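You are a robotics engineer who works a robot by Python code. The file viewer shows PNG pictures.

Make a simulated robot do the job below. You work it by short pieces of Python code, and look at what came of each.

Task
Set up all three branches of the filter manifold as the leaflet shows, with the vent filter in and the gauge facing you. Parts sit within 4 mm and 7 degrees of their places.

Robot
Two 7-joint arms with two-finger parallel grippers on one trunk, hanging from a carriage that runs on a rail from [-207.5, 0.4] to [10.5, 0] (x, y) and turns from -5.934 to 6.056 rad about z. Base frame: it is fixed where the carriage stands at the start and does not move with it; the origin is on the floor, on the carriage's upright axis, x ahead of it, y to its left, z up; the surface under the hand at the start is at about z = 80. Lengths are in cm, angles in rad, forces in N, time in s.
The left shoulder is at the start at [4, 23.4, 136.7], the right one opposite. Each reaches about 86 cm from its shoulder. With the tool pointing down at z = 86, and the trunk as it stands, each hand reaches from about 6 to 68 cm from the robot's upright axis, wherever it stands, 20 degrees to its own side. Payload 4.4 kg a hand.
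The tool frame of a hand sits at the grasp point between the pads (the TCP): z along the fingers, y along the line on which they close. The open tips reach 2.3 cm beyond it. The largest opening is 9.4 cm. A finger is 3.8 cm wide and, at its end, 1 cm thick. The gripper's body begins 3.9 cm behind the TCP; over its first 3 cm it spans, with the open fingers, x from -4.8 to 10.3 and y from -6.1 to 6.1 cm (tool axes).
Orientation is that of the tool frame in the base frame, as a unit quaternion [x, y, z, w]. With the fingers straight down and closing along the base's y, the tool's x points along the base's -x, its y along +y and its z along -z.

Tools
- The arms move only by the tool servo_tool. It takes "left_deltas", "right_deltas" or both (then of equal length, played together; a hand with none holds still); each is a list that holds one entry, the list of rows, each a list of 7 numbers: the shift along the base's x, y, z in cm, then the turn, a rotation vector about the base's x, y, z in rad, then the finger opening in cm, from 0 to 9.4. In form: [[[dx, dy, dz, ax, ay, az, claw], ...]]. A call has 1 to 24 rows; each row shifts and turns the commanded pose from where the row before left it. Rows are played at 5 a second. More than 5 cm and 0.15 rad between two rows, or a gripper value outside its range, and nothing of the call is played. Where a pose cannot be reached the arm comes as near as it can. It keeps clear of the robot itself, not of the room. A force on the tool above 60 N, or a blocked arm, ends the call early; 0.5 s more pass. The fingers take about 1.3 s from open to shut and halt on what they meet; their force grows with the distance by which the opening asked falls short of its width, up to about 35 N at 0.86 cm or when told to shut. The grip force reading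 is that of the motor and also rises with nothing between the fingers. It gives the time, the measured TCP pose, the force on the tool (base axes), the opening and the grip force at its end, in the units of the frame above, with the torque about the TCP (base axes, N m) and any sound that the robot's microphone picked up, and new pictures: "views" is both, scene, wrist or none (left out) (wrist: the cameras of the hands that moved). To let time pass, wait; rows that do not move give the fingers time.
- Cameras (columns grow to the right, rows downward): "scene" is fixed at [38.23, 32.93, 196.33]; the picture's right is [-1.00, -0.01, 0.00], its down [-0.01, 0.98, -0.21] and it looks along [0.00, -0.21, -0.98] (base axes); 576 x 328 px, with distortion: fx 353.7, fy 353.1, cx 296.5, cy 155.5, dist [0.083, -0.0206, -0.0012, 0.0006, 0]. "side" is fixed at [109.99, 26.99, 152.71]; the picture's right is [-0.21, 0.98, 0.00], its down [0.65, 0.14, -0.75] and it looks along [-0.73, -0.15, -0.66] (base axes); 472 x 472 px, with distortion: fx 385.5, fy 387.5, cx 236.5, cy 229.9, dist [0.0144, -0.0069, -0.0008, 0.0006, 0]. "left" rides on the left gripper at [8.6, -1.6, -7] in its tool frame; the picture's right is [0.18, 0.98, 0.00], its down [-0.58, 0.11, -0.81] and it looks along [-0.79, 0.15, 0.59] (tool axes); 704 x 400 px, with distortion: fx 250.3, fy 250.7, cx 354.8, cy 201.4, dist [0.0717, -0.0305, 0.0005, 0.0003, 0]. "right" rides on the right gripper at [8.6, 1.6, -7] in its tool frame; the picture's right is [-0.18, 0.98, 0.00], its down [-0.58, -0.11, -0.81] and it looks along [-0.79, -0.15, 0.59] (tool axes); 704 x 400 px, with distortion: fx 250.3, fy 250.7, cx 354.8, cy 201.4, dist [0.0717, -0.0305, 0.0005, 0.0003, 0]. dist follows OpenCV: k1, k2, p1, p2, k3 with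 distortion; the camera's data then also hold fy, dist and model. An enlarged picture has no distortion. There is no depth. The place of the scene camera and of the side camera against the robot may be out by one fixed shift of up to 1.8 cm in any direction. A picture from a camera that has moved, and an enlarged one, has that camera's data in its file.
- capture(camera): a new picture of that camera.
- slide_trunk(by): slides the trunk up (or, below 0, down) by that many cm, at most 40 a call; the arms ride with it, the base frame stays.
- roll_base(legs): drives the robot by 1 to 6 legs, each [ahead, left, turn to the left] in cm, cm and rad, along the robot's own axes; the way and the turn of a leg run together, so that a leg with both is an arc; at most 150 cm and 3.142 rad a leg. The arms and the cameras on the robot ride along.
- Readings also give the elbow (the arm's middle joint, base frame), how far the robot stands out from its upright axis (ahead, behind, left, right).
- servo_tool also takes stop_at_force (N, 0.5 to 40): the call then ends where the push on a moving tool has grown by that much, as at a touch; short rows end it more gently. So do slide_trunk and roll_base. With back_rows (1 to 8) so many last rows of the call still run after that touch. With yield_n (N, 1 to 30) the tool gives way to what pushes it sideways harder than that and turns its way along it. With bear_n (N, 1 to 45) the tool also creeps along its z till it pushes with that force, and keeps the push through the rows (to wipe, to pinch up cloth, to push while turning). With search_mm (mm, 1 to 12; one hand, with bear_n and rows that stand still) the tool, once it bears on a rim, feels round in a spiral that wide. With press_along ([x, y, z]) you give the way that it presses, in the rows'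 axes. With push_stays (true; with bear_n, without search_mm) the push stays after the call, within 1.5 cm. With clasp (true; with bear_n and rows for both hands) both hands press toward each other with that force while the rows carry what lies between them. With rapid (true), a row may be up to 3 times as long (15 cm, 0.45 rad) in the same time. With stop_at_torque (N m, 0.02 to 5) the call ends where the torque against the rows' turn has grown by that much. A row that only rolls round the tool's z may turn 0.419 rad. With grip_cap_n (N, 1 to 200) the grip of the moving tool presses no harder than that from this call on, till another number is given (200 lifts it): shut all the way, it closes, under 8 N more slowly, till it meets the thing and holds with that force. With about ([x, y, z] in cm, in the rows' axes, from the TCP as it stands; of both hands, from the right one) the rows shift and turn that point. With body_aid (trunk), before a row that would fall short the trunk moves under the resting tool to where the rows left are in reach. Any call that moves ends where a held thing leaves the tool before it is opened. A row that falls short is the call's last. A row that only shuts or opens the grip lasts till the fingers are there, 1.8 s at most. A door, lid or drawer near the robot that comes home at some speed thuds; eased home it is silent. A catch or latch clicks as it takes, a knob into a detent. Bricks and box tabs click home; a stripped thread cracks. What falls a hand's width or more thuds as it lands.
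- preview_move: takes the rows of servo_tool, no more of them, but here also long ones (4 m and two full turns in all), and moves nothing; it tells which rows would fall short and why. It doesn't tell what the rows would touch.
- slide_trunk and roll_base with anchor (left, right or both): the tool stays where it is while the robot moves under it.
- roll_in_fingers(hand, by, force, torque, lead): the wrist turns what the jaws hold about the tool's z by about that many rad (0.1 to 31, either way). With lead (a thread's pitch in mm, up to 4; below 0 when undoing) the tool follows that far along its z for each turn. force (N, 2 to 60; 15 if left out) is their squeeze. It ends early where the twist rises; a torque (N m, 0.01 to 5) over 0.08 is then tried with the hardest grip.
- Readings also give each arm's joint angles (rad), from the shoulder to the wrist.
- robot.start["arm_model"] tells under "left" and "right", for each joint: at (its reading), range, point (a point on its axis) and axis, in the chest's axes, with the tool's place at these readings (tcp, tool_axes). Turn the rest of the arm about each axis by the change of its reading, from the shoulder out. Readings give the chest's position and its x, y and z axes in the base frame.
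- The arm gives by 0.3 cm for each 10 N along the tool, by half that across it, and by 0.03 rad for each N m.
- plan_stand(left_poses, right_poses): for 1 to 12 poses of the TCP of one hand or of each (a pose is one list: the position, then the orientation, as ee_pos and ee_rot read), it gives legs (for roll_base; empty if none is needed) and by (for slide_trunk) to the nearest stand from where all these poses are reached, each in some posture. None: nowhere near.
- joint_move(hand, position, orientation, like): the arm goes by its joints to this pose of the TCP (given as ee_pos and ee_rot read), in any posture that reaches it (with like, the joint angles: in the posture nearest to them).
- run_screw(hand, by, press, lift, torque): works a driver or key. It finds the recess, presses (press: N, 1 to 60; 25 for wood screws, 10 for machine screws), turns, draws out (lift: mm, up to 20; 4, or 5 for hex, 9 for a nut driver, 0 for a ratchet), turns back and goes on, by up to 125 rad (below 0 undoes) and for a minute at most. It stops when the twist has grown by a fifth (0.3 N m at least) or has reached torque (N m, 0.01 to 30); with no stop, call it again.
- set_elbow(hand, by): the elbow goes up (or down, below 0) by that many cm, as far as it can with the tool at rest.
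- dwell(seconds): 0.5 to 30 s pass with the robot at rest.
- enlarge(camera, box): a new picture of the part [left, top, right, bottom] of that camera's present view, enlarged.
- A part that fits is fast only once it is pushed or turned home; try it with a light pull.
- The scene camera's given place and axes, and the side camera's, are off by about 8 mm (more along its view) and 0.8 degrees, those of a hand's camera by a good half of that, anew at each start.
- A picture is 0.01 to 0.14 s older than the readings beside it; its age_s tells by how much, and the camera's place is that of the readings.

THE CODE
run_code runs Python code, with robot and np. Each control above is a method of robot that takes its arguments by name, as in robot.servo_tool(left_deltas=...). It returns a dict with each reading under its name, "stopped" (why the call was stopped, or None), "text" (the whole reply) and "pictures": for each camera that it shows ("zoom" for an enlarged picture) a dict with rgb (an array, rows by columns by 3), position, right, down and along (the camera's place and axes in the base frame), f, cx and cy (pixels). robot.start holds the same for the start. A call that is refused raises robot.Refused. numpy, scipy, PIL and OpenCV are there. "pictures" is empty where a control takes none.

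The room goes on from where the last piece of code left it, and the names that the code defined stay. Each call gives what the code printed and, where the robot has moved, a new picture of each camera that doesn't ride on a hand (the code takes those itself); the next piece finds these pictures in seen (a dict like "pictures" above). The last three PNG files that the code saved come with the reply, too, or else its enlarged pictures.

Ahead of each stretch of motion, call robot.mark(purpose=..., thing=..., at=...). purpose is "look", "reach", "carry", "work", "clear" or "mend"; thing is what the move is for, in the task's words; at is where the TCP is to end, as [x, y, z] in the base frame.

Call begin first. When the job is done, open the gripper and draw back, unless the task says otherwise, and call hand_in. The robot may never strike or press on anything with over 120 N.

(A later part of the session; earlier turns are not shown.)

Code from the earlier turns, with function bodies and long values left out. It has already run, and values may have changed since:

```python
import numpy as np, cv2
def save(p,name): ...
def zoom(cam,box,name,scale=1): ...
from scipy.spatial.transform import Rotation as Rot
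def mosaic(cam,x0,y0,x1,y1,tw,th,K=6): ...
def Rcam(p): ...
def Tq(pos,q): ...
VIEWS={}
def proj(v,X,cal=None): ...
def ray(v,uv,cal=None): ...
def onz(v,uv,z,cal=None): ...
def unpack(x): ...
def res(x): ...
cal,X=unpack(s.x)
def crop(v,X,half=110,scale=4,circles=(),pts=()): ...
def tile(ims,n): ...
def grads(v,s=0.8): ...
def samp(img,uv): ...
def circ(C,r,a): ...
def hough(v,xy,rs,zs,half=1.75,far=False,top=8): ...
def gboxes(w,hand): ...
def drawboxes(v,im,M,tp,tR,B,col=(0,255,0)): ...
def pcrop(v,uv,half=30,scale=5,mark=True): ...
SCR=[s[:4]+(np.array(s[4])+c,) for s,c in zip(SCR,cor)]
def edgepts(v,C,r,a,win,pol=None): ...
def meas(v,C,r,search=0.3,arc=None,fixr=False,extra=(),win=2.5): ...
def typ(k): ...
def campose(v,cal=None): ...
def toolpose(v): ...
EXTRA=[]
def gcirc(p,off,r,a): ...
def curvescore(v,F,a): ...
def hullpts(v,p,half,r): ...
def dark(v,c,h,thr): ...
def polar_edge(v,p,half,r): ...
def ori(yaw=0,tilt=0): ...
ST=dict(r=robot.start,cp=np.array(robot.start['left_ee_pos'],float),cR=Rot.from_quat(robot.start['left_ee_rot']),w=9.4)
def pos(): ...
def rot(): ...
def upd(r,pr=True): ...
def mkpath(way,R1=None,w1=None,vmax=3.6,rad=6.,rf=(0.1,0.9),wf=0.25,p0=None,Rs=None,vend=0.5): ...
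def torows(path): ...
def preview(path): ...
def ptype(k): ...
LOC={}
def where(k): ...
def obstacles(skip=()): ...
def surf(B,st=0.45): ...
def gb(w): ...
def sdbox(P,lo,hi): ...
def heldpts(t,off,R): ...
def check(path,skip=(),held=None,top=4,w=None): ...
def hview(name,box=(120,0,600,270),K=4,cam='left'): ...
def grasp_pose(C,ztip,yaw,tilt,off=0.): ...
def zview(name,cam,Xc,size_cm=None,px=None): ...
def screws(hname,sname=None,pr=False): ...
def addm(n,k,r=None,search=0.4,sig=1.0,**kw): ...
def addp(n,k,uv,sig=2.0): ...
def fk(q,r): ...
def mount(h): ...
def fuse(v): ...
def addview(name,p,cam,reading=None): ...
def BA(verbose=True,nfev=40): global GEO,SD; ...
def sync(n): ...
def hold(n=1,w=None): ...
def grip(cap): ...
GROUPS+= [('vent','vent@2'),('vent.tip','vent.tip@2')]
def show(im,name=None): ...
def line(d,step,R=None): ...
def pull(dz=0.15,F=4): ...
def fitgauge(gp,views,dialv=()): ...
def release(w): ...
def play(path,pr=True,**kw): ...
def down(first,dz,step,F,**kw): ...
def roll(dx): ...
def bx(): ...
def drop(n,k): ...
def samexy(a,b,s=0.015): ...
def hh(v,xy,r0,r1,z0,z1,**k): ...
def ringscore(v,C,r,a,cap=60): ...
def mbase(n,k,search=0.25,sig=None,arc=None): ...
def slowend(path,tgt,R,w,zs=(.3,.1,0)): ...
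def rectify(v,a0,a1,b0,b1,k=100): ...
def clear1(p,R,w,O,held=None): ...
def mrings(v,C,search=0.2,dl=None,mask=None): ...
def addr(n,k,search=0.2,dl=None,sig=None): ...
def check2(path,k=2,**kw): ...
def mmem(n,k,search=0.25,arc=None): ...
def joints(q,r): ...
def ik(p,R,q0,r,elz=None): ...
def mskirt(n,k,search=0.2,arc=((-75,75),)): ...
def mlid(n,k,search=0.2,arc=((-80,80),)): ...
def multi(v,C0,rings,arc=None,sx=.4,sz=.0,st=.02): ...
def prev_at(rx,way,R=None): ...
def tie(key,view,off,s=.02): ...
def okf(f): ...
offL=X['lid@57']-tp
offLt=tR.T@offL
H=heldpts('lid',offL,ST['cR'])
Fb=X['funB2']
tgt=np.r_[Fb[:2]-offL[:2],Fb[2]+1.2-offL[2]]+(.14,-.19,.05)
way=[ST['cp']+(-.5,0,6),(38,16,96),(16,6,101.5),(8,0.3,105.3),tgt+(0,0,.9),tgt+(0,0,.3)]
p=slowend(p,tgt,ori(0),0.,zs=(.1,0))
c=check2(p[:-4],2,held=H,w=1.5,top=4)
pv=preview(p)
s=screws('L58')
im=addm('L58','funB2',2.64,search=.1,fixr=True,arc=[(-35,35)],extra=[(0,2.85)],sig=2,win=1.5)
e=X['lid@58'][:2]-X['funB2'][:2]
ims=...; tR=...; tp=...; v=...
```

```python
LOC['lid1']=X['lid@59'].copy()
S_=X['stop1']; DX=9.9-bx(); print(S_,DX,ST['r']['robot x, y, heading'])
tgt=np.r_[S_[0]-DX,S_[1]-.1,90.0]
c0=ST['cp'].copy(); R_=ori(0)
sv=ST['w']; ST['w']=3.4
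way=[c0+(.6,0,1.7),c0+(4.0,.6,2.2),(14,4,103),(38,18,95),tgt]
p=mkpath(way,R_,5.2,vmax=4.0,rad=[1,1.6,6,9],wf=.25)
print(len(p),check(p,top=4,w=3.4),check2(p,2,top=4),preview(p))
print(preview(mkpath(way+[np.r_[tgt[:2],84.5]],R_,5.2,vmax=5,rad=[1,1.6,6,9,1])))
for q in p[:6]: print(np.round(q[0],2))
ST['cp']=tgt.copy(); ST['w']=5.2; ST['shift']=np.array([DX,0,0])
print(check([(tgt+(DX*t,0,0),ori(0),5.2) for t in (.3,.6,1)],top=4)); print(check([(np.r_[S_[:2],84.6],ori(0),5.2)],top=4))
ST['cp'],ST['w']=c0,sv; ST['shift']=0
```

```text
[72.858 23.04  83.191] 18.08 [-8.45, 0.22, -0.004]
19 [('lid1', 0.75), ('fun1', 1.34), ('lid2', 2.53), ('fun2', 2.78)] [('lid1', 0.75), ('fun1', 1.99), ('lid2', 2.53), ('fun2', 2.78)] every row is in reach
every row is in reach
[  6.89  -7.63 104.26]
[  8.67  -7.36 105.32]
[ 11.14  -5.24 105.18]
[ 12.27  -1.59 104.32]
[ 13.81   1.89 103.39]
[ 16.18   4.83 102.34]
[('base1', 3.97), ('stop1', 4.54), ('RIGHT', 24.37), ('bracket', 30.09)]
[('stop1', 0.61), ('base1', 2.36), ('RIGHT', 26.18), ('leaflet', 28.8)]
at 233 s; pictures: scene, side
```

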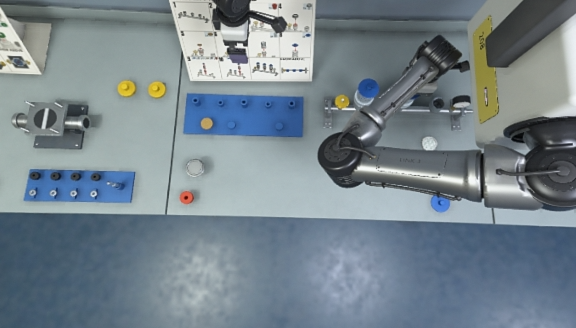

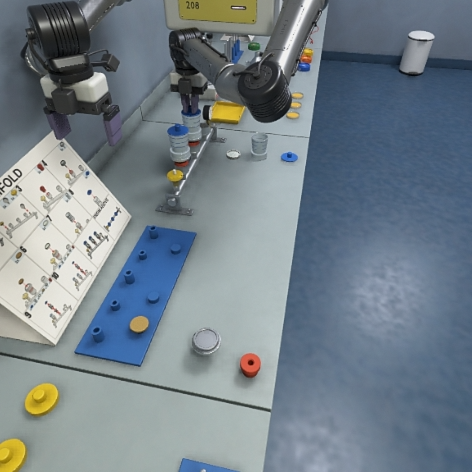

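```python
ST['w']=4.4
way=[c0+(.8,0,2.4),c0+(4.2,.6,3.0),(14.5,4,103.2),(38,18,95),tgt]
p=mkpath(way,R_,5.2,vmax=4.0,rad=[1,1.6,6,9],wf=.25)
c=check2(p,2,top=4); pv=preview(p); print(len(p),c,pv); ST['w']=sv
if 'every' in pv and c[0][1]>1.2:
    robot.mark(purpose='clear',thing='lid of branch 2',at=[10.5,-7.0,106.4])
    release(4.4)
    robot.mark(purpose='reach',thing='stopper for branch 3',at=[float(S_[0]),float(S_[1]),84.7])
    play(p); roll(DX); ST['cR']=ori(0)
    v=hview('L60'); v['ps']=np.array([3,2,1,1,1,1.]); s=screws('L60')
    ims=[addm('L60','stop1',search=.6)]
    zview('D60','side',S_); ims+=[addm('D60','stop1',search=.15)]
    show(cv2.resize(v['rgb'],None,fx=.5,fy=.5,interpolation=cv2.INTER_AREA)); show(tile(ims+s,5))
```

```text
19 [('lid1', 1.55), ('lid2', 2.41), ('fun1', 2.56), ('fun2', 2.65)] every row is in reach
t 234.0 pos [  6.45  -7.5  103.4 ] err [-0.133  0.127  0.   ] rerr [ -6.  -6. -10.] F [-0.9, -0.6, 0.1] T [-0.01, 0.04, 0.0] w 4.37 g 0.1 elb [27.92, 17.44, 117.52]  
t 238.3 pos [54.55 23.23 90.17] err [-0.228  0.29   0.17 ] rerr [ -8.  -4. -12.] F [0.5, 0.1, -0.4] T [0.02, -0.02, 0.02] w 5.17 g 0.0 elb [28.82, 35.66, 121.97]  
roll: t 240.1 robot [9.63, 0.08, -0.007] chest [  9.79  -0.03 136.47] turn [-0.001 -0.5   -3.9  ] pos [72.47 22.84 90.06] err [-0.4    0.165  0.029] w 5.17 None []
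L60 camera in tool [ 8.6 -1.6 -7. ] rot [-0.  0. -0.]
screw -2 [ 1.25 -2.25] 2.76
screw 1 [ 2.   -2.25] 2.98
screw 2 [ 2.25 -2.5 ] 3.16
L60 stop1 shift [-0.137 -0.063] r 1.981 q 0.96
D60 stop1 shift [0.005 0.01 ] r 1.995 q 0.83
at 240 s; pictures: scene, side, v0100.png, v0101.png
```

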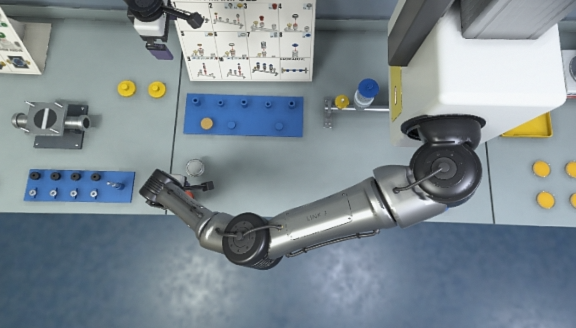

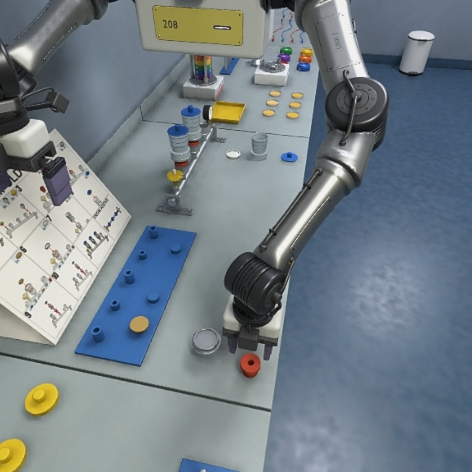

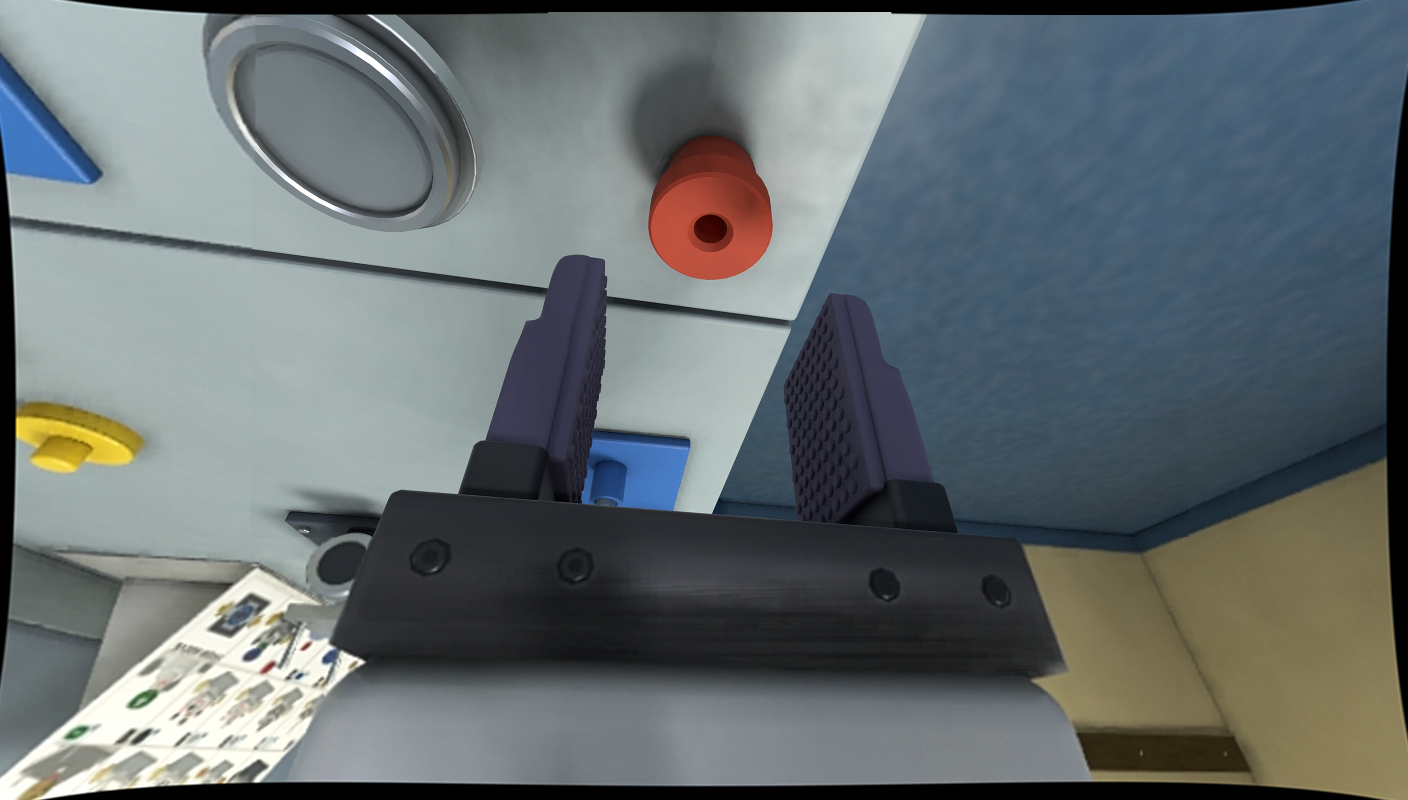

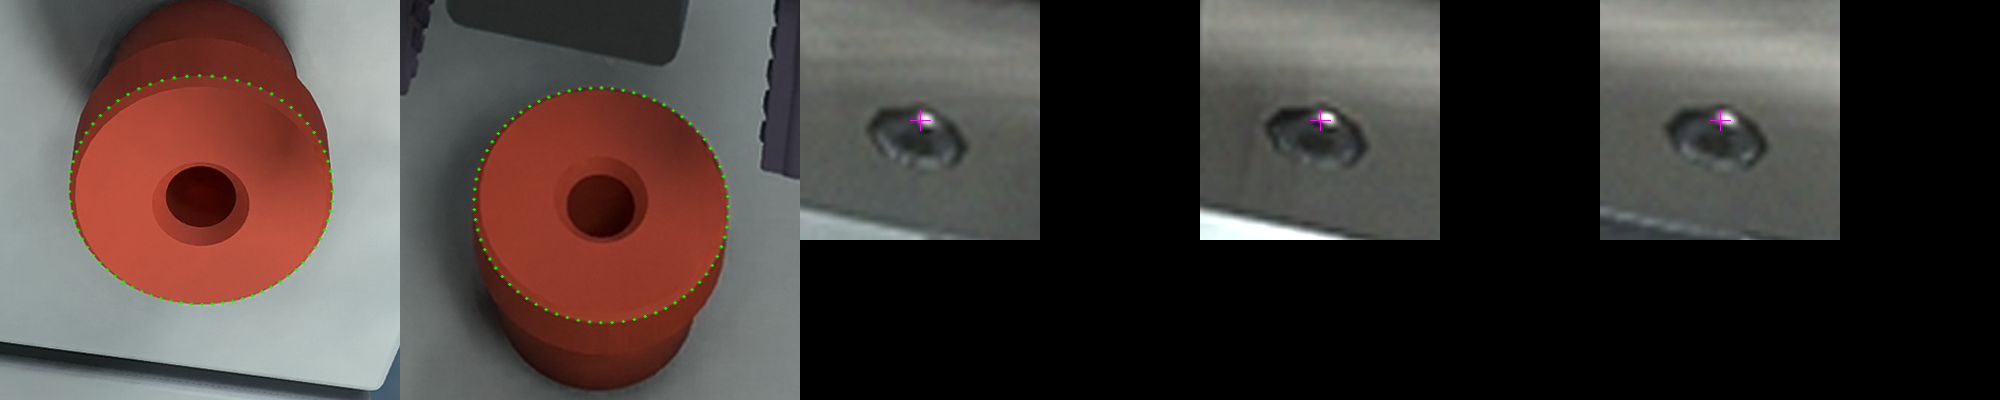

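```python
SCR[:]=[s for s in SCR if s[1]!='L60']
def roll(dx):
    r0=ST['r']; hd=np.arctan2(r0['chest axes'][0][1],r0['chest axes'][0][0]); tn=float(-hd) if abs(hd)>.004 else 0.
    r=robot.roll_base(legs=[[float(dx),0,tn]])
    c0,c1=np.array(r0['chest position']),np.array(r['chest position']); A0,A1=np.array(r0['chest axes']).T,np.array(r['chest axes']).T
    dR=Rot.from_matrix(A1@A0.T); d=c1-c0; d[2]=0
    ST['cp']=c0+d+dR.apply(ST['cp']-c0); ST['cR']=dR*ST['cR']; ST['r']=r
    print('roll: t',r['t'],'robot',r['robot x, y, heading'],'chest',c1,r['chest axes'][0],'turn',dR.as_rotvec()*1000,'pos',pos(),'err',pos()-ST['cp'],'w',r['left_width'],r['stopped'],[l for l in r['text'].split('\n') if 'heard' in l]); return r
print(ST['r']['chest axes'])
BA(False); tp=toolpose(VIEWS['L60'])[0]; S_=X['stop1']; off=tp-ST['cp']; print(tp,S_,off)
g=np.r_[S_[:2],84.75]-off*np.array([.9,.8,.5])
p=mkpath([g+(0,0,2),g],vmax=2.4,rad=1.5); print(preview(p))
play(p); grip(30)
v=hview('L61'); X['stop@61']=S_.copy(); GROUPS.append(('stop1','stop@61'))
ims=[addm('L61','stop@61',search=.3,arc=[(-75,75)],fixr=True,extra=[(.09,1.88)],win=1.5)]
zview('D61','side',S_); ims+=[addm('D61','stop@61',search=.15,arc=[(-50,50)],fixr=True,sig=2)]
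show(tile(ims,2))
```

```text
[[1.0, -0.0099, 0.0005], [0.0099, 1.0, 0.0], [-0.0005, 0.0, 1.0]]
[72.606 22.982 90.115] [72.856 23.04  83.188] [-0.264  0.308  0.083]
every row is in reach
t 241.2 pos [72.69 23.13 84.8 ] err [-0.403  0.336  0.092] rerr [ -8.  -2. -18.] F [0.2, 0.4, 0.2] T [-0.01, 0.03, 0.02] w 5.17 g 0.0 elb [46.01, 30.97, 118.39]  
t 242.4 pos [72.69 23.08 84.85] err [-0.403  0.286  0.142] rerr [ -8.  -4. -18.] F [-0.1, 0.8, 0.7] T [0.0, -0.02, 0.03] w 3.79 g 27.4 elb [46.17, 30.93, 118.34]  
L61 camera in tool [ 8.6 -1.6 -7. ] rot [-0.  0. -0.]
L61 stop@61 shift [-0.007  0.036] r 1.98 q 0.87
D61 stop@61 shift [ 0.02  -0.011] r 1.98 q 0.98
at 242 s; pictures: scene, side, v0102.png
```

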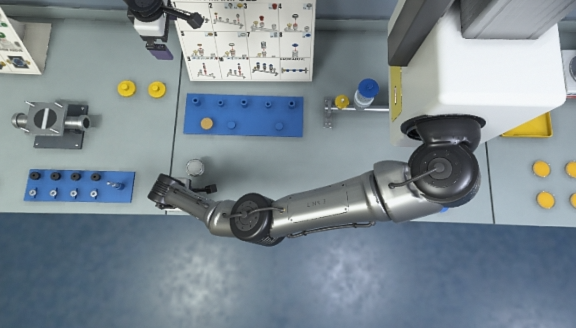

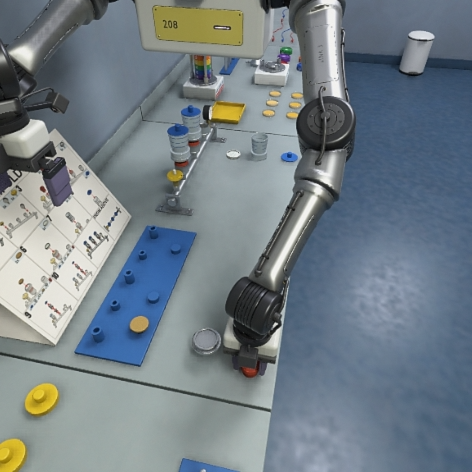

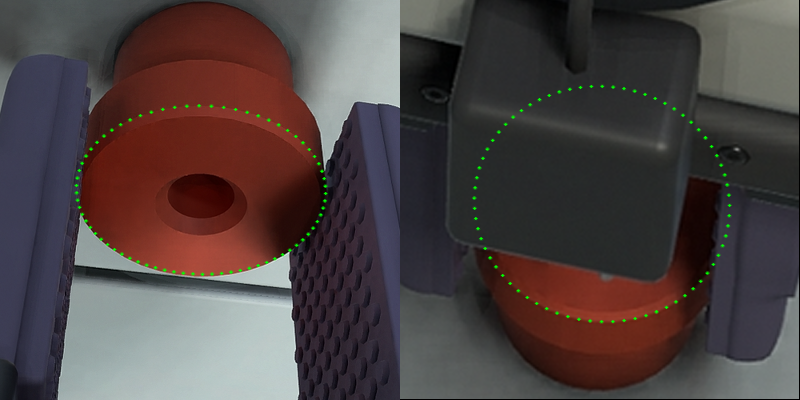

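```python
BA(False); tp,tR=toolpose(VIEWS['L61']); offS=X['stop@61']-tp; offSt=tR.T@offS; print('in hand',offS,tp)
LOC['stop1']=None; H=heldpts('stop',offS,ST['cR'])
robot.mark(purpose='carry',thing='stopper for branch 3',at=[-5.6,-7.55,93.1])
play(mkpath([ST['cp']+(0,0,6.5)],vmax=2.6))
r=roll(-22.0-bx()); ST['cR']=ori(0)
ST['cp']=pos()+(0.05,0,0)
tgt=np.r_[X['cup3'][:2]-offS[:2],91.55+2.7-offS[2]]+(0,.05,0)
p=mkpath([(12,10,96),(-3,3,98.3),tgt+(0,0,2.4),tgt+(0,0,.4)],ori(0),vmax=3.9,rad=[9,6,2]); p=slowend(p,tgt,ori(0),0.,zs=(.12,0))
c=check(p,held=H,w=3.8,top=6); pv=preview(p); print(tgt,len(p),c,pv)
```

```text
in hand [ 0.108 -0.02  -1.683] [72.759 23.069 84.869]
t 243.9 pos [72.66 23.13 91.36] err [-0.433  0.336  0.152] rerr [ -6.  -4. -14.] F [0.4, 0.2, -0.8] T [0.03, 0.0, -0.05] w 3.79 g 27.1 elb [46.77, 36.06, 122.62]  
roll: t 246.3 robot [-22.07, -0.16, 0.003] chest [-21.65   0.16 136.41] [1.0, 0.0016, -0.0002] turn [ 0.001  0.2   11.5  ] pos [40.96 23.8  91.24] err [-0.397  0.09   0.044] w 3.79 None []
[-5.572 -7.472 95.933] 21 [('cup3', 0.56), ('gaugeA', 1.53), ('gauge', 2.93), ('lid1', 4.17), ('gport', 4.28), ('gaugeB', 4.33)] every row is in reach
at 246 s; pictures: scene, side
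```

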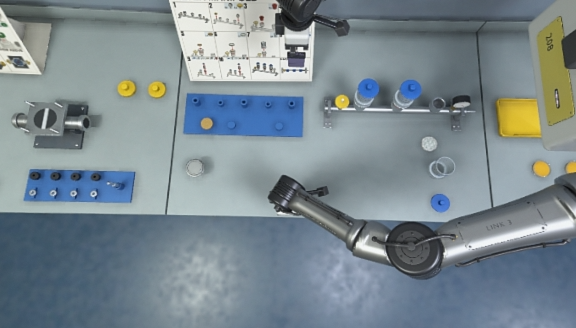

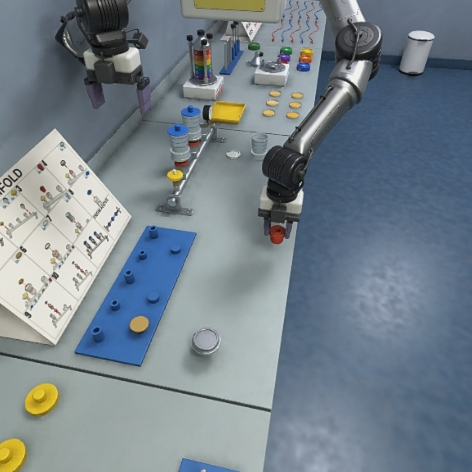

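```python
play(p)
v=hview('L62'); v['ps']=np.array([2,2,1,1,1,1.]); s=screws('L62'); tp,tR=toolpose(v)
X['cup3.top']=np.r_[X['cup3'][:2],X['cup2.top'][2]]; samexy('cup3','cup3.top')
X['stop@62']=tp+tR@offSt
C,_,q=meas(v,X['stop@62'],1.98,.1,arc=[(-75,75)],fixr=True,extra=[(.09,1.88)],win=1.5); print('in hand',tR.T@(C-tp),offSt,q)
ims=[crop(v,C,200,1,[(C,1.98)]),addm('L62','cup3.top',2.09,search=.4,arc=[(-95,95)],fixr=True,sig=1.5)]
ims+=[crop(zview('D62','side',X['cup3']+(0,0,2)),X['cup3']+(0,0,2),100,2,[(X['cup3.top'],2.09),(C,1.98)])]
show(tile(ims+s,6)[:,:2000])
```

```text
t 250.9 pos [-5.55 -7.42 95.83] err [ 0.022  0.052 -0.103] rerr [-6. -4. -6.] F [-0.2, 1.1, 0.7] T [-0.01, -0.01, 0.0] w 3.79 g 27.8 elb [10.77, 20.75, 112.51]  
L62 camera in tool [ 8.6 -1.6 -7. ] rot [ 0.  0. -0.]
screw -2 [-0.75  0.  ] 2.51
screw 1 [-0.75  0.  ] 3.08
screw 2 [-0.75  0.25] 3.05
in hand [-0.092 -0.009  1.683] [-0.101 -0.006  1.683] 0.6266666666666667
L62 cup3.top shift [-0.026  0.015] r 2.09 q 0.74
at 251 s; pictures: scene, side, v0103.png
```

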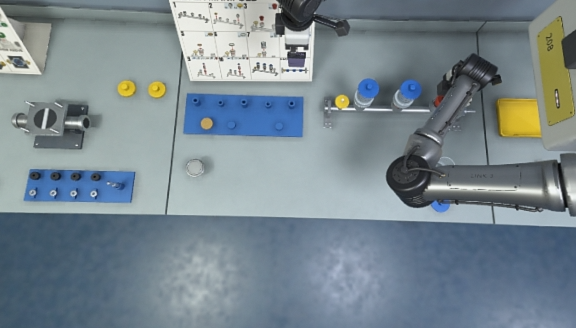

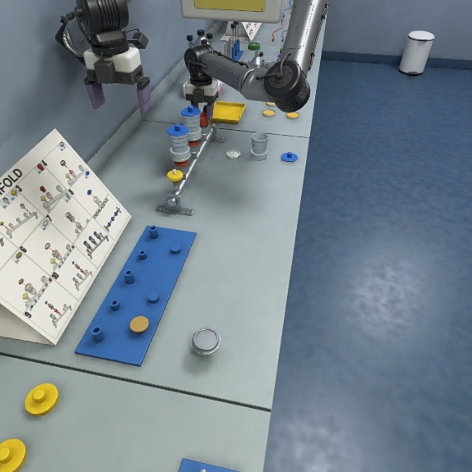

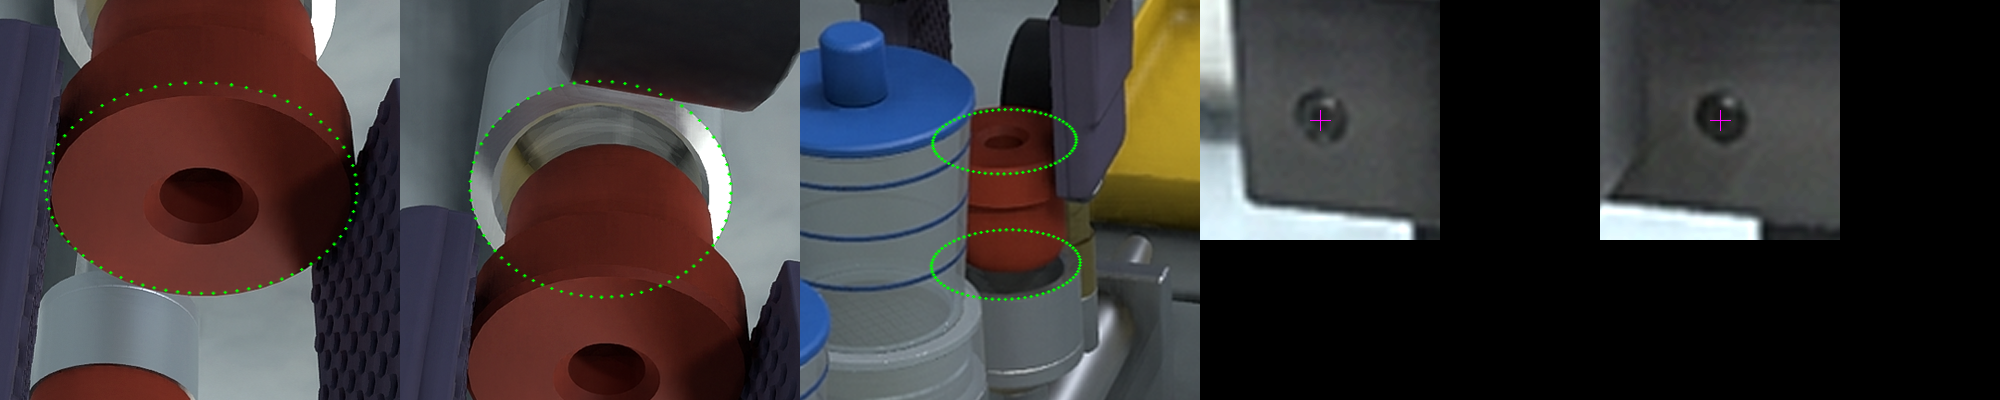

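```python
BA(False); tp,tR=toolpose(VIEWS['L62']); sp=tp+tR@offSt; e=sp[:2]-X['cup3.top'][:2]
print('tool',tp,'cp',ST['cp'],'stopper',sp,'cup',X['cup3.top'],'err',e)
if np.linalg.norm(e)<.3:
    robot.mark(purpose='work',thing='stopper into cup 3',at=[-5.58,-7.55,93.15])
    r=down(ST['cp']+np.r_[-0.8*e,-.4],2.9,.25,10)
    if 'snap' in r['text']: r=pull(0.2,4)
    v=hview('L63'); tp,tR=toolpose(v)
    C,_,q=meas(v,tp+tR@offSt,1.98,.1,arc=[(-75,75)],fixr=True,extra=[(.09,1.88)],win=1.5); print('in hand',tR.T@(C-tp),offSt,q,C)
    show(tile([crop(v,C,260,1,[(C,1.98)]),crop(zview('D63','side',X['cup3']+(0,0,2)),X['cup3']+(0,0,2),100,2.6,[(X['cup3.top'],2.09)])],2))
```

```text
tool [-5.549 -7.385 95.893] cp [-5.572 -7.472 95.933] stopper [-5.442 -7.401 94.21 ] cup [-5.466 -7.551 90.523] err [0.024 0.15 ]
t 254.0 pos [-5.67 -7.66 93.15] err [-0.078 -0.069  0.001] rerr [-6. -8. -4.] F [2.2, -2.0, -2.3] T [-0.02, -0.08, 0.01] w 3.79 g 27.5 elb [10.03, 21.09, 111.4] STOP stopped in row 13 (left hand): the force on the tool changed by as much as was asked; the commanded pose now l ['heard: snap']
t 255.0 pos [-5.67 -7.66 93.15] err [-0.078 -0.069 -0.199] rerr [-6. -8. -4.] F [2.6, -1.3, -4.3] T [-0.05, -0.05, 0.02] w 3.79 g 27.3 elb [10.03, 21.09, 111.4]  
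L63 camera in tool [ 8.6 -1.6 -7. ] rot [-0.  0. -0.]
in hand [-0.083 -0.002  1.683] [-0.101 -0.006  1.683] 0.49333333333333335 [-5.528 -7.572 91.548]
at 255 s; pictures: scene, side, v0104.png
```

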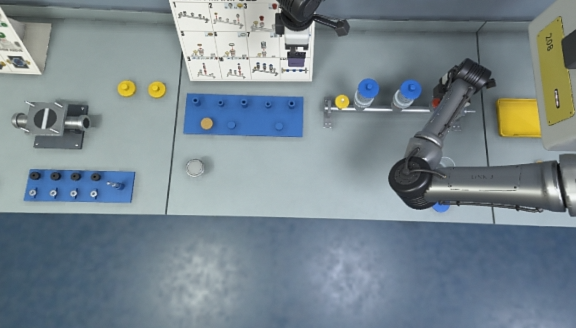

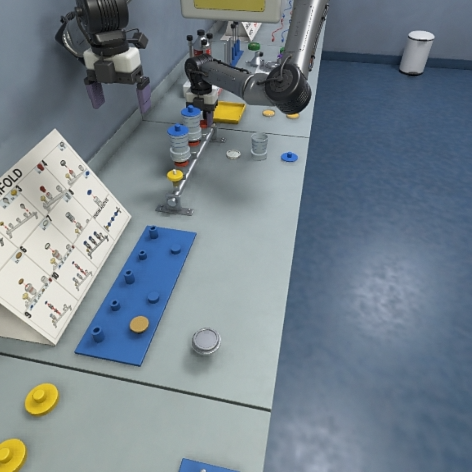

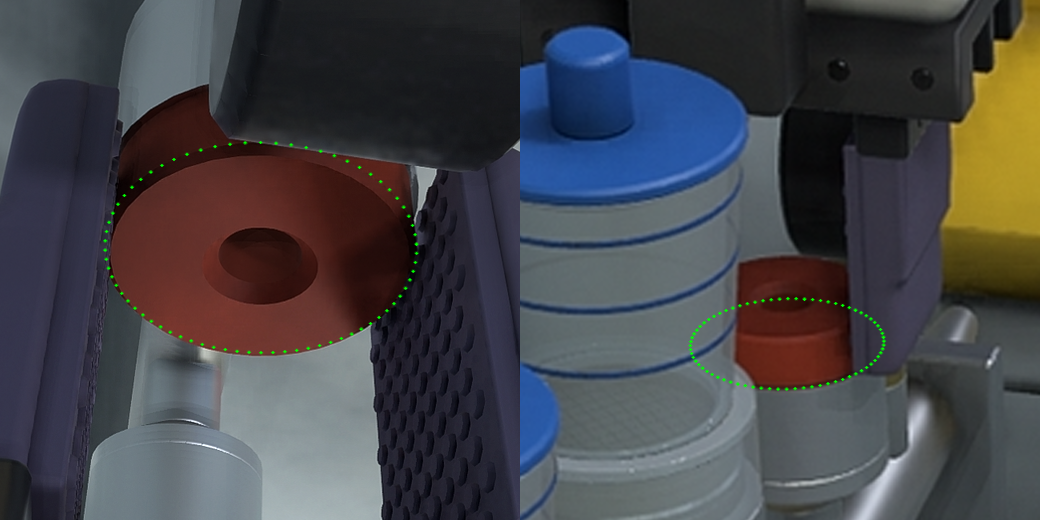

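```python
LOC['stop1']=np.r_[X['cup3'][:2],91.6]
Bs=X['base1']; DX=9.0-bx(); tgt=np.r_[Bs[0]-DX+.25,Bs[1]-.25,91.5]
c0=ST['cp'].copy(); R_=ori(0); sv=ST['w']; ST['w']=5.2
way=[c0+(0,0,4.6),(-3,5,98),(16,11,95),tgt]
p=mkpath(way,R_,7.2,vmax=4.0,rad=[2.2,7,9],wf=.3)
c1=check2(p,2,top=5); pv=preview(p); print(len(p),c1,pv)
pv2=preview(mkpath(way+[np.r_[tgt[:2],85.6]],R_,7.2,vmax=5,rad=[2.2,7,9,1])); print(pv2)
ST['cp']=tgt.copy(); ST['w']=7.2; ST['shift']=np.array([DX,0,0])
c2=check([(tgt+(DX*t,0,0),ori(0),7.2) for t in (.3,.6,1)],top=4); print(c2)
ST['cp'],ST['w']=c0,sv; ST['shift']=0
if 'every' in pv and 'every' in pv2 and c1[0][1]>1.4 and c2[0][1]>2:
    robot.mark(purpose='clear',thing='stopper in cup 3',at=[-5.6,-7.6,97.8])
    release(5.2)
    robot.mark(purpose='reach',thing='funnel base for branch 3',at=[float(Bs[0]),float(Bs[1]),85.8])
    play(p); roll(DX); ST['cR']=ori(0)
    v=hview('L64'); v['ps']=np.array([3,2,1,1,1,1.])
    ims=[mbase('L64','base1',search=.6),addr('L64','fritA.top',search=.6,dl=.153)]
    zview('D64','side',Bs); C=X['base1']; ims+=[crop(VIEWS['D64'],C,140,1.43,[(C,2.39),(C,2.11),(C-(0,0,.8),2.9)])]
    show(cv2.resize(v['rgb'],None,fx=.5,fy=.5,interpolation=cv2.INTER_AREA)); show(tile(ims,5)[:,:1200])
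```

```text
18 [('gaugeA', 1.97), ('stop1', 3.11), ('gauge', 3.34), ('lid1', 4.06), ('cup3', 4.22)] every row is in reach
every row is in reach
[('base1', 4.07), ('fritA', 10.75), ('RIGHT', 14.28), ('bracket', 16.48)]
t 256.7 pos [-5.7  -7.66 93.19] err [-0.108 -0.069 -0.159] rerr [-6. -6. -4.] F [0.4, 0.0, -0.1] T [-0.02, 0.02, -0.01] w 5.19 g 0.1 elb [9.96, 21.19, 111.5]  
t 260.7 pos [40.07 13.44 91.57] err [-0.095  0.001  0.07 ] rerr [-8. -6. -6.] F [0.0, 0.0, -0.1] T [0.01, 0.03, 0.03] w 7.21 g 0.1 elb [15.99, 30.52, 121.93]  
roll: t 263.0 robot [8.52, -0.05, -0.0] chest [  8.75  -0.   136.54] [1.0, -0.0021, 0.0003] turn [-0.1 -0.4 -3.7] pos [70.72 13.11 91.55] err [-0.052 -0.066  0.027] w 7.21 None []
L64 camera in tool [ 8.6 -1.6 -7. ] rot [ 0.  0. -0.]
L64 base1 shift [ 0.011 -0.031] r 2.385 q 0.99
L64 fritA.top shift [-0.02  -0.004] ring 0.1531 q 0.0105
at 263 s; pictures: scene, side, v0105.png, v0106.png
```

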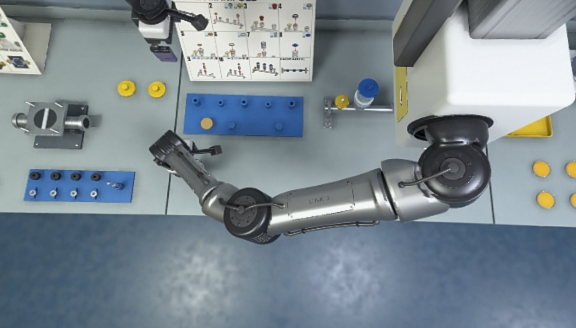

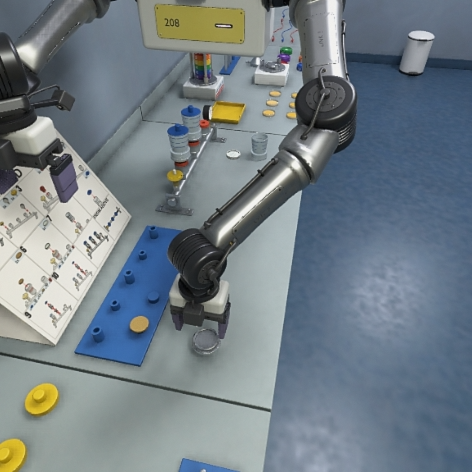

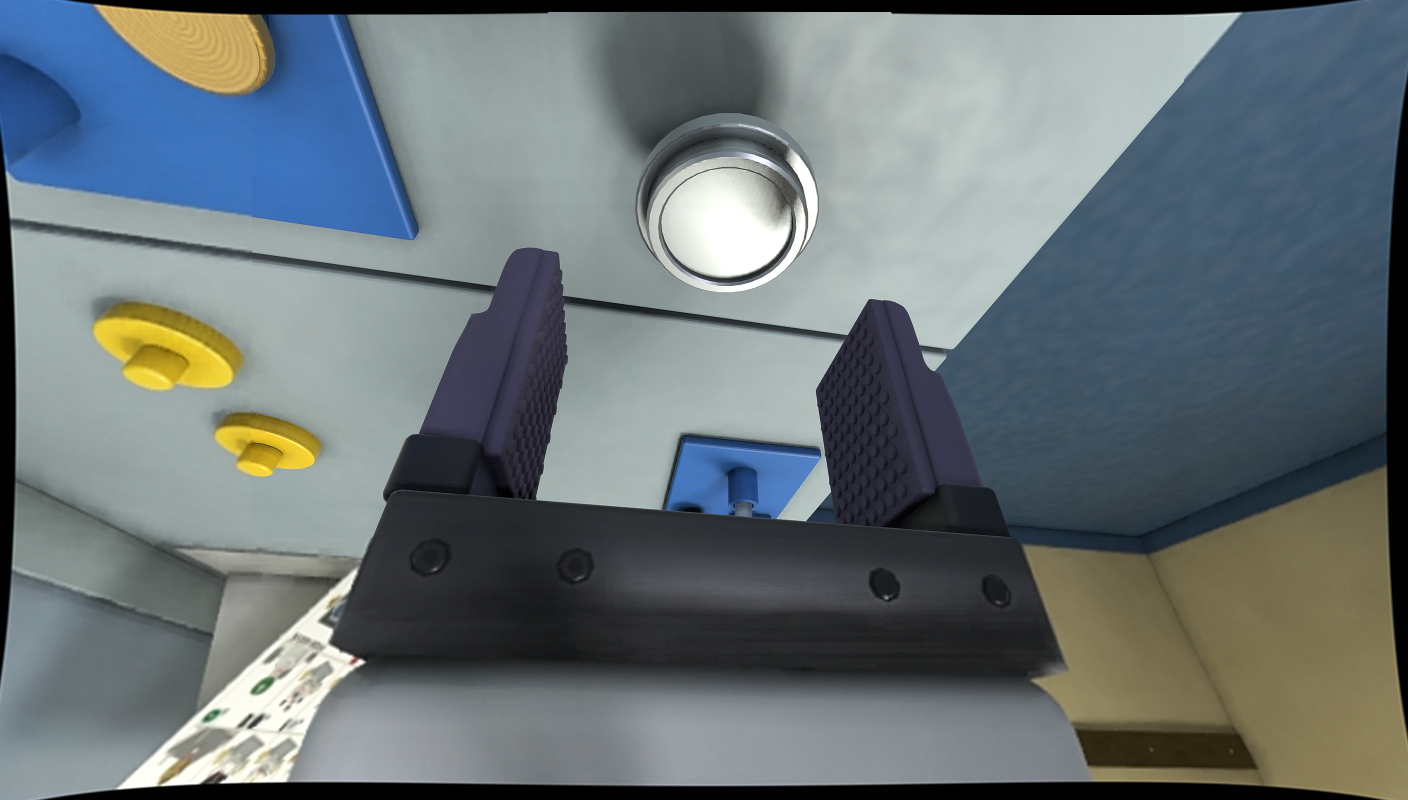

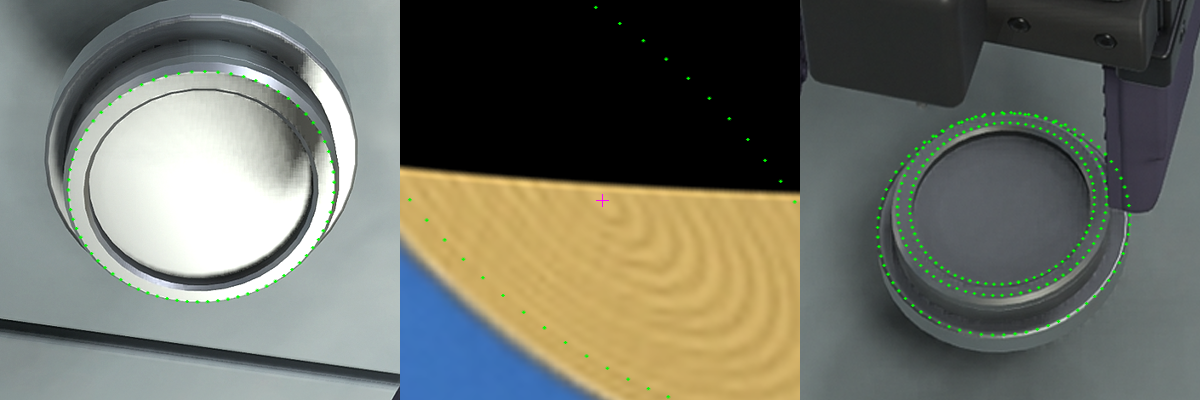

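```python
drop('L64','fritA.top')
v=VIEWS['L64']; C,_,_=meas(v,X['base1'],2.39,.1,fixr=True,extra=[(0,2.11)],win=2); tp=toolpose(v)[0]
d=C-tp; print(d)
g=ST['cp']+np.r_[d[:2],d[2]+.6]
p=mkpath([g+(0,0,3.2),g+(0,0,.25)],vmax=2.2,rad=1.5); p=slowend(p,g,ori(0),7.2,zs=(0,)); print(preview(p))
play(p)
v=hview('L65'); C,r_,q=meas(v,X['base1'],2.39,.3,fixr=True,extra=[(0,2.11)],win=2); print(C-toolpose(v)[0],r_,q)
o=multi(v,C,[(0,2.39),(0,2.11)],sx=.2,sz=.2); print(max(o,key=lambda t:t[0])[1]-toolpose(v)[0])
show(crop(v,C,330,1,[(C,2.39)]))
```

```text
[-0.171  0.486 -6.345]
every row is in reach
t 264.6 pos [70.39 13.59 85.82] err [-0.211 -0.072  0.042] rerr [-10.  -6.  -8.] F [-0.7, 0.0, -0.8] T [-0.01, 0.0, -0.02] w 7.21 g 0.1 elb [45.53, 27.31, 118.35]  
L65 camera in tool [ 8.6 -1.6 -7. ] rot [ 0.  0. -0.]
[ 0.113 -0.003 -0.619] 2.3918256337843906 0.8555555555555555
[ 0.114 -0.003 -0.619]
at 265 s; pictures: scene, side, v0107.png
```

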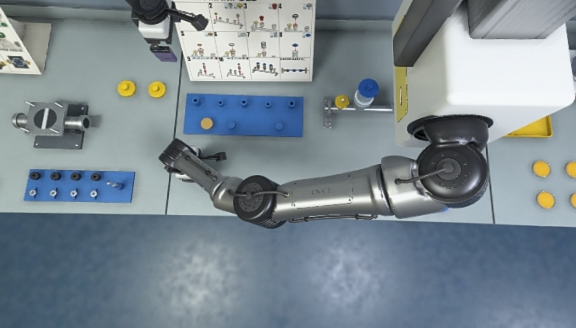

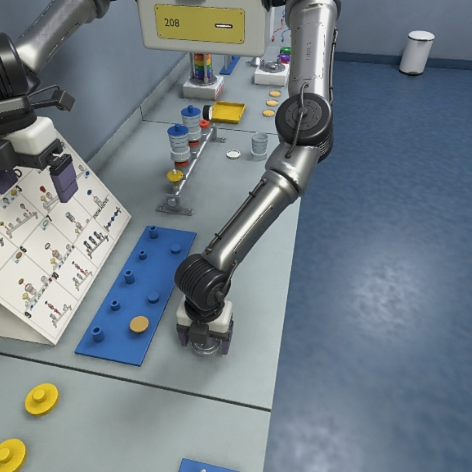

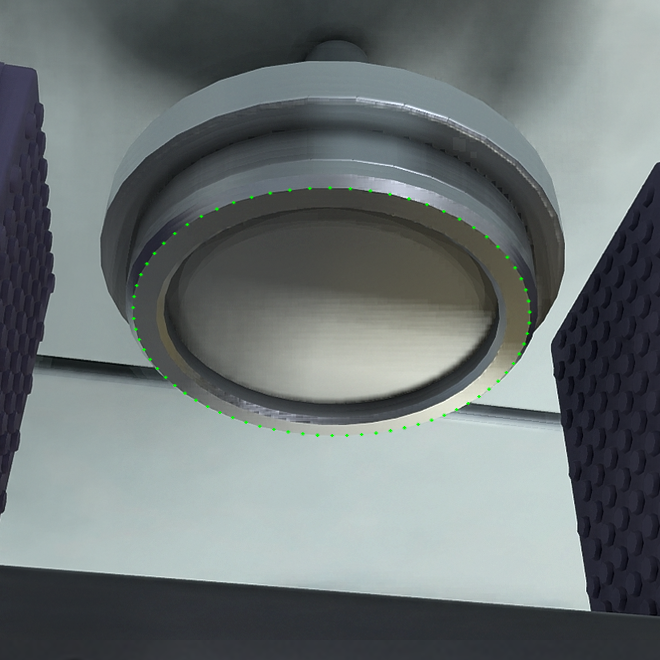

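```python
grip(30)
v=hview('L66'); tp,tR=toolpose(v); C,r_,q=meas(v,X['base1'],2.39,.3,fixr=True,extra=[(0,2.11)],win=2); offB=C-tp; offBt=tR.T@offB; axB=tR.T@np.array([0,0,-1.]); print(offB,r_,q)
im=crop(v,C,330,.7,[(C,2.39),(C-(0,0,1.4),2.9),(C-(0,0,5.2),.45)])
if ST['r']['left_width']>5.5 and q>.6:
    LOC['base1']=None; H=heldpts('base',offB,ST['cR'])
    robot.mark(purpose='carry',thing='funnel base for branch 3',at=[-5.58,-7.55,94.6])
    play(mkpath([ST['cp']+(0,0,6.5)],vmax=2.6))
    r=roll(-22.0-bx()); ST['cR']=ori(0); ST['cp']=pos()+(0.05,-.1,0)
    tgt=np.r_[X['cup3.top'][:2]-offB[:2],98.15]+(0.03,.05,0)
    p=mkpath([(12,9,97),(-3.3,4,99.8),tgt+(0,0,1.8),tgt+(0,0,.4)],ori(0),vmax=3.9,rad=[9,6,1.4]); p=slowend(p,tgt,ori(0),0.,zs=(.12,0))
    c=check(p,held=H,w=5.7,top=6); pv=preview(p); print(tgt,len(p),c,pv)
show(im)
```

```text
t 265.8 pos [70.4  13.57 85.8 ] err [-0.201 -0.092  0.022] rerr [-10.  -6.  -8.] F [0.5, -0.5, 0.5] T [-0.02, 0.0, 0.01] w 5.72 g 26.7 elb [45.53, 27.31, 118.35]  
L66 camera in tool [ 8.6 -1.6 -7. ] rot [-0.  0. -0.]
[ 0.119 -0.022 -0.598] 2.3984974730152206 0.8777777777777778
t 267.3 pos [70.59 13.46 92.22] err [-0.011 -0.202 -0.058] rerr [-10.  -6.  -8.] F [0.9, -0.7, -1.4] T [-0.03, 0.01, 0.02] w 5.71 g 26.9 elb [46.59, 31.54, 122.71]  
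roll: t 269.6 robot [-22.26, -0.05, -0.004] chest [-22.18   0.03 136.65] [1.0, -0.0035, -0.0004] turn [ 0.1  0.3 -1.3] pos [39.68 13.57 92.31] err [ 0.024 -0.056  0.049] w 5.71 None []
[-5.556 -7.479 98.15 ] 20 [('stop1', 0.75), ('gaugeA', 1.43), ('cup3', 1.86), ('gauge', 2.42), ('gaugeB', 3.69), ('lid1', 4.63)] every row is in reach
at 270 s; pictures: scene, side, v0108.png
```

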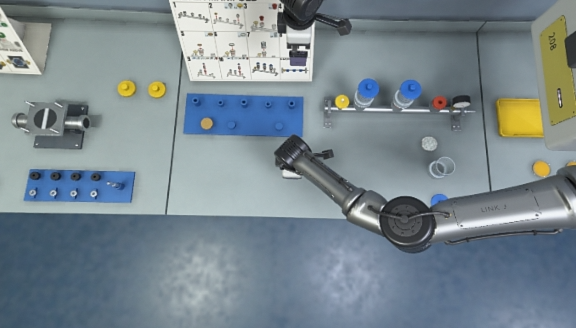

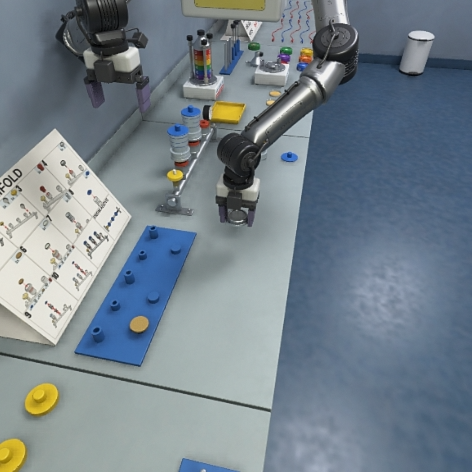

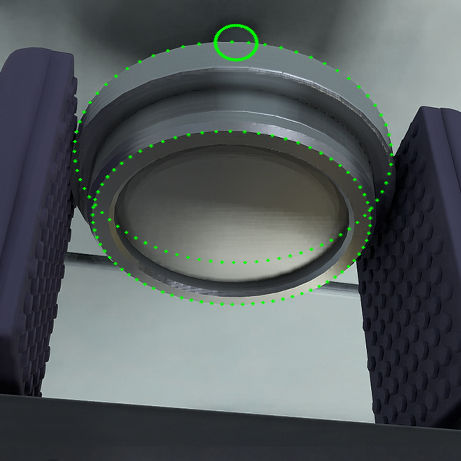

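```python
play(p)
v=hview('L67'); v['ps']=np.array([2,2,1,1,1,1.]); s=screws('L67'); tp,tR=toolpose(v)
C,r_,q=meas(v,tp+tR@offBt,2.39,.1,fixr=True,extra=[(0,2.11)],win=2); print('in hand',tR.T@(C-tp),offBt,q)
X['stopB3']=np.r_[X['cup3.top'][:2],X['stopB2'][2]]; LOC['stopB3']=None; samexy('stopB3','cup3.top',.02)
zview('D67','side',X['cup3']+(0,0,3))
show(tile([crop(v,X['stopB3'],260,1.2,[(X['stopB3'],1.98),(X['stopB3']+(0,0,.09),.72),(C+5.2*tR@axB,.5)]),crop(VIEWS['D67'],X['cup3']+(0,0,3),100,3.1,[(X['stopB3'],1.98),(C+5.2*tR@axB,.45)])]+s[:1],3))
```

```text
t 274.1 pos [-5.48 -7.31 98.18] err [0.076 0.169 0.03 ] rerr [-10.  -6.  -8.] F [1.1, -0.3, -1.2] T [0.02, 0.05, 0.01] w 5.71 g 26.8 elb [11.24, 21.06, 113.54]  
L67 camera in tool [ 8.6 -1.6 -7. ] rot [-0.  0. -0.]
screw -2 [ 0.   -0.25] 2.52
screw 1 [-0.25 -0.25] 2.86
screw 2 [-0.25 -0.5 ] 3.16
in hand [-0.107 -0.017  0.599] [-0.116 -0.015  0.599] 0.7777777777777778
at 274 s; pictures: scene, side, v0109.png
```

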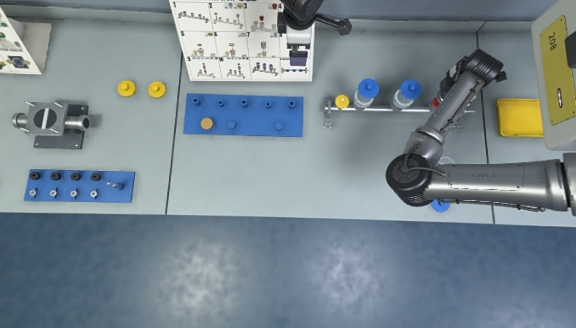

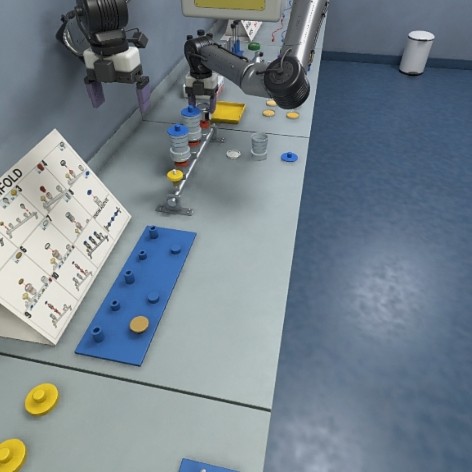

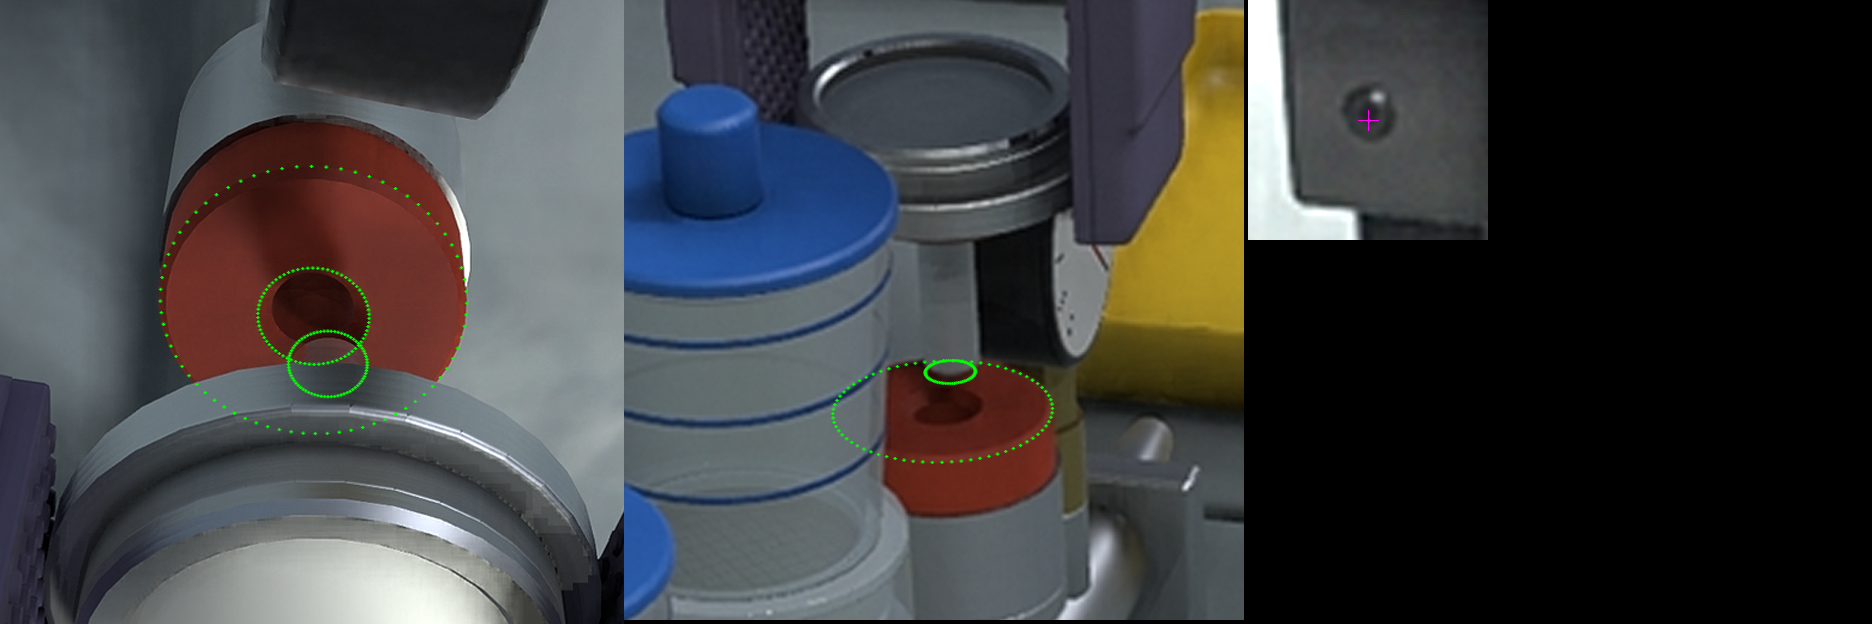

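```python
ims=[addm('L67','cup3.top',2.09,search=.15,arc=[(-70,70)],fixr=True,sig=1.5),addm('L67','stopB3',search=.12,arc=[(-75,75)],fixr=True,sig=2,extra=[(.09,1.88)],win=1.5)]
BA(False); tp,tR=toolpose(VIEWS['L67']); top=tp+tR@offBt; end=top+5.2*tR@axB; e=end[:2]-X['stopB3'][:2]
print('tool',tp,'top',top,'end',end,'err',e,X['stopB3'])
if np.linalg.norm(e)<.4:
    robot.mark(purpose='work',thing='funnel base into the stopper of branch 3',at=[-5.58,-7.55,94.6])
    r=down(ST['cp']+np.r_[-0.8*e,-.3],4.0,.3,10)
    v=hview('L68'); s=screws('L68'); tp,tR=toolpose(v)
    X['baseB3']=tp+tR@offBt; LOC['baseB3']=None; print(X['baseB3'])
    ims+=[mbase('L68','baseB3',search=.1)]
    zview('D68','side',X['cup3']+(0,0,3)); ims+=[crop(VIEWS['D68'],X['cup3']+(0,0,3),100,2,[(X['baseB3'],2.39),(X['baseB3']-(0,0,1.4),2.9)])]
show(tile(ims,4))
```

```text
L67 cup3.top shift [ 0.011 -0.009] r 2.09 q 0.97
L67 stopB3 shift [ 0.    -0.011] r 1.98 q 0.81
tool [-5.472 -7.316 98.169] top [-5.352 -7.337 97.571] end [-5.349 -7.329 92.371] err [0.118 0.229] [-5.467 -7.558 91.519]
t 277.6 pos [-5.62 -7.49 94.68] err [0.03  0.172 0.002] rerr [-10. -12.  -8.] F [2.7, -0.1, 0.3] T [0.0, -0.06, -0.01] w 5.71 g 26.4 elb [10.38, 21.2, 112.08] STOP stopped in row 15 (left hand): the force on the tool changed by as much as was asked; the commanded pose now l 
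L68 camera in tool [ 8.6 -1.6 -7. ] rot [ 0.  0. -0.]
screw -2 [-1.  1.] 2.43
screw 1 [-1.25  1.  ] 2.83
screw 2 [-1.25  1.25] 3.03
[-5.461 -7.468 94.043]
L68 baseB3 shift [-0.005 -0.002] r 2.407 q 0.78
at 278 s; pictures: scene, side, v0110.png
```

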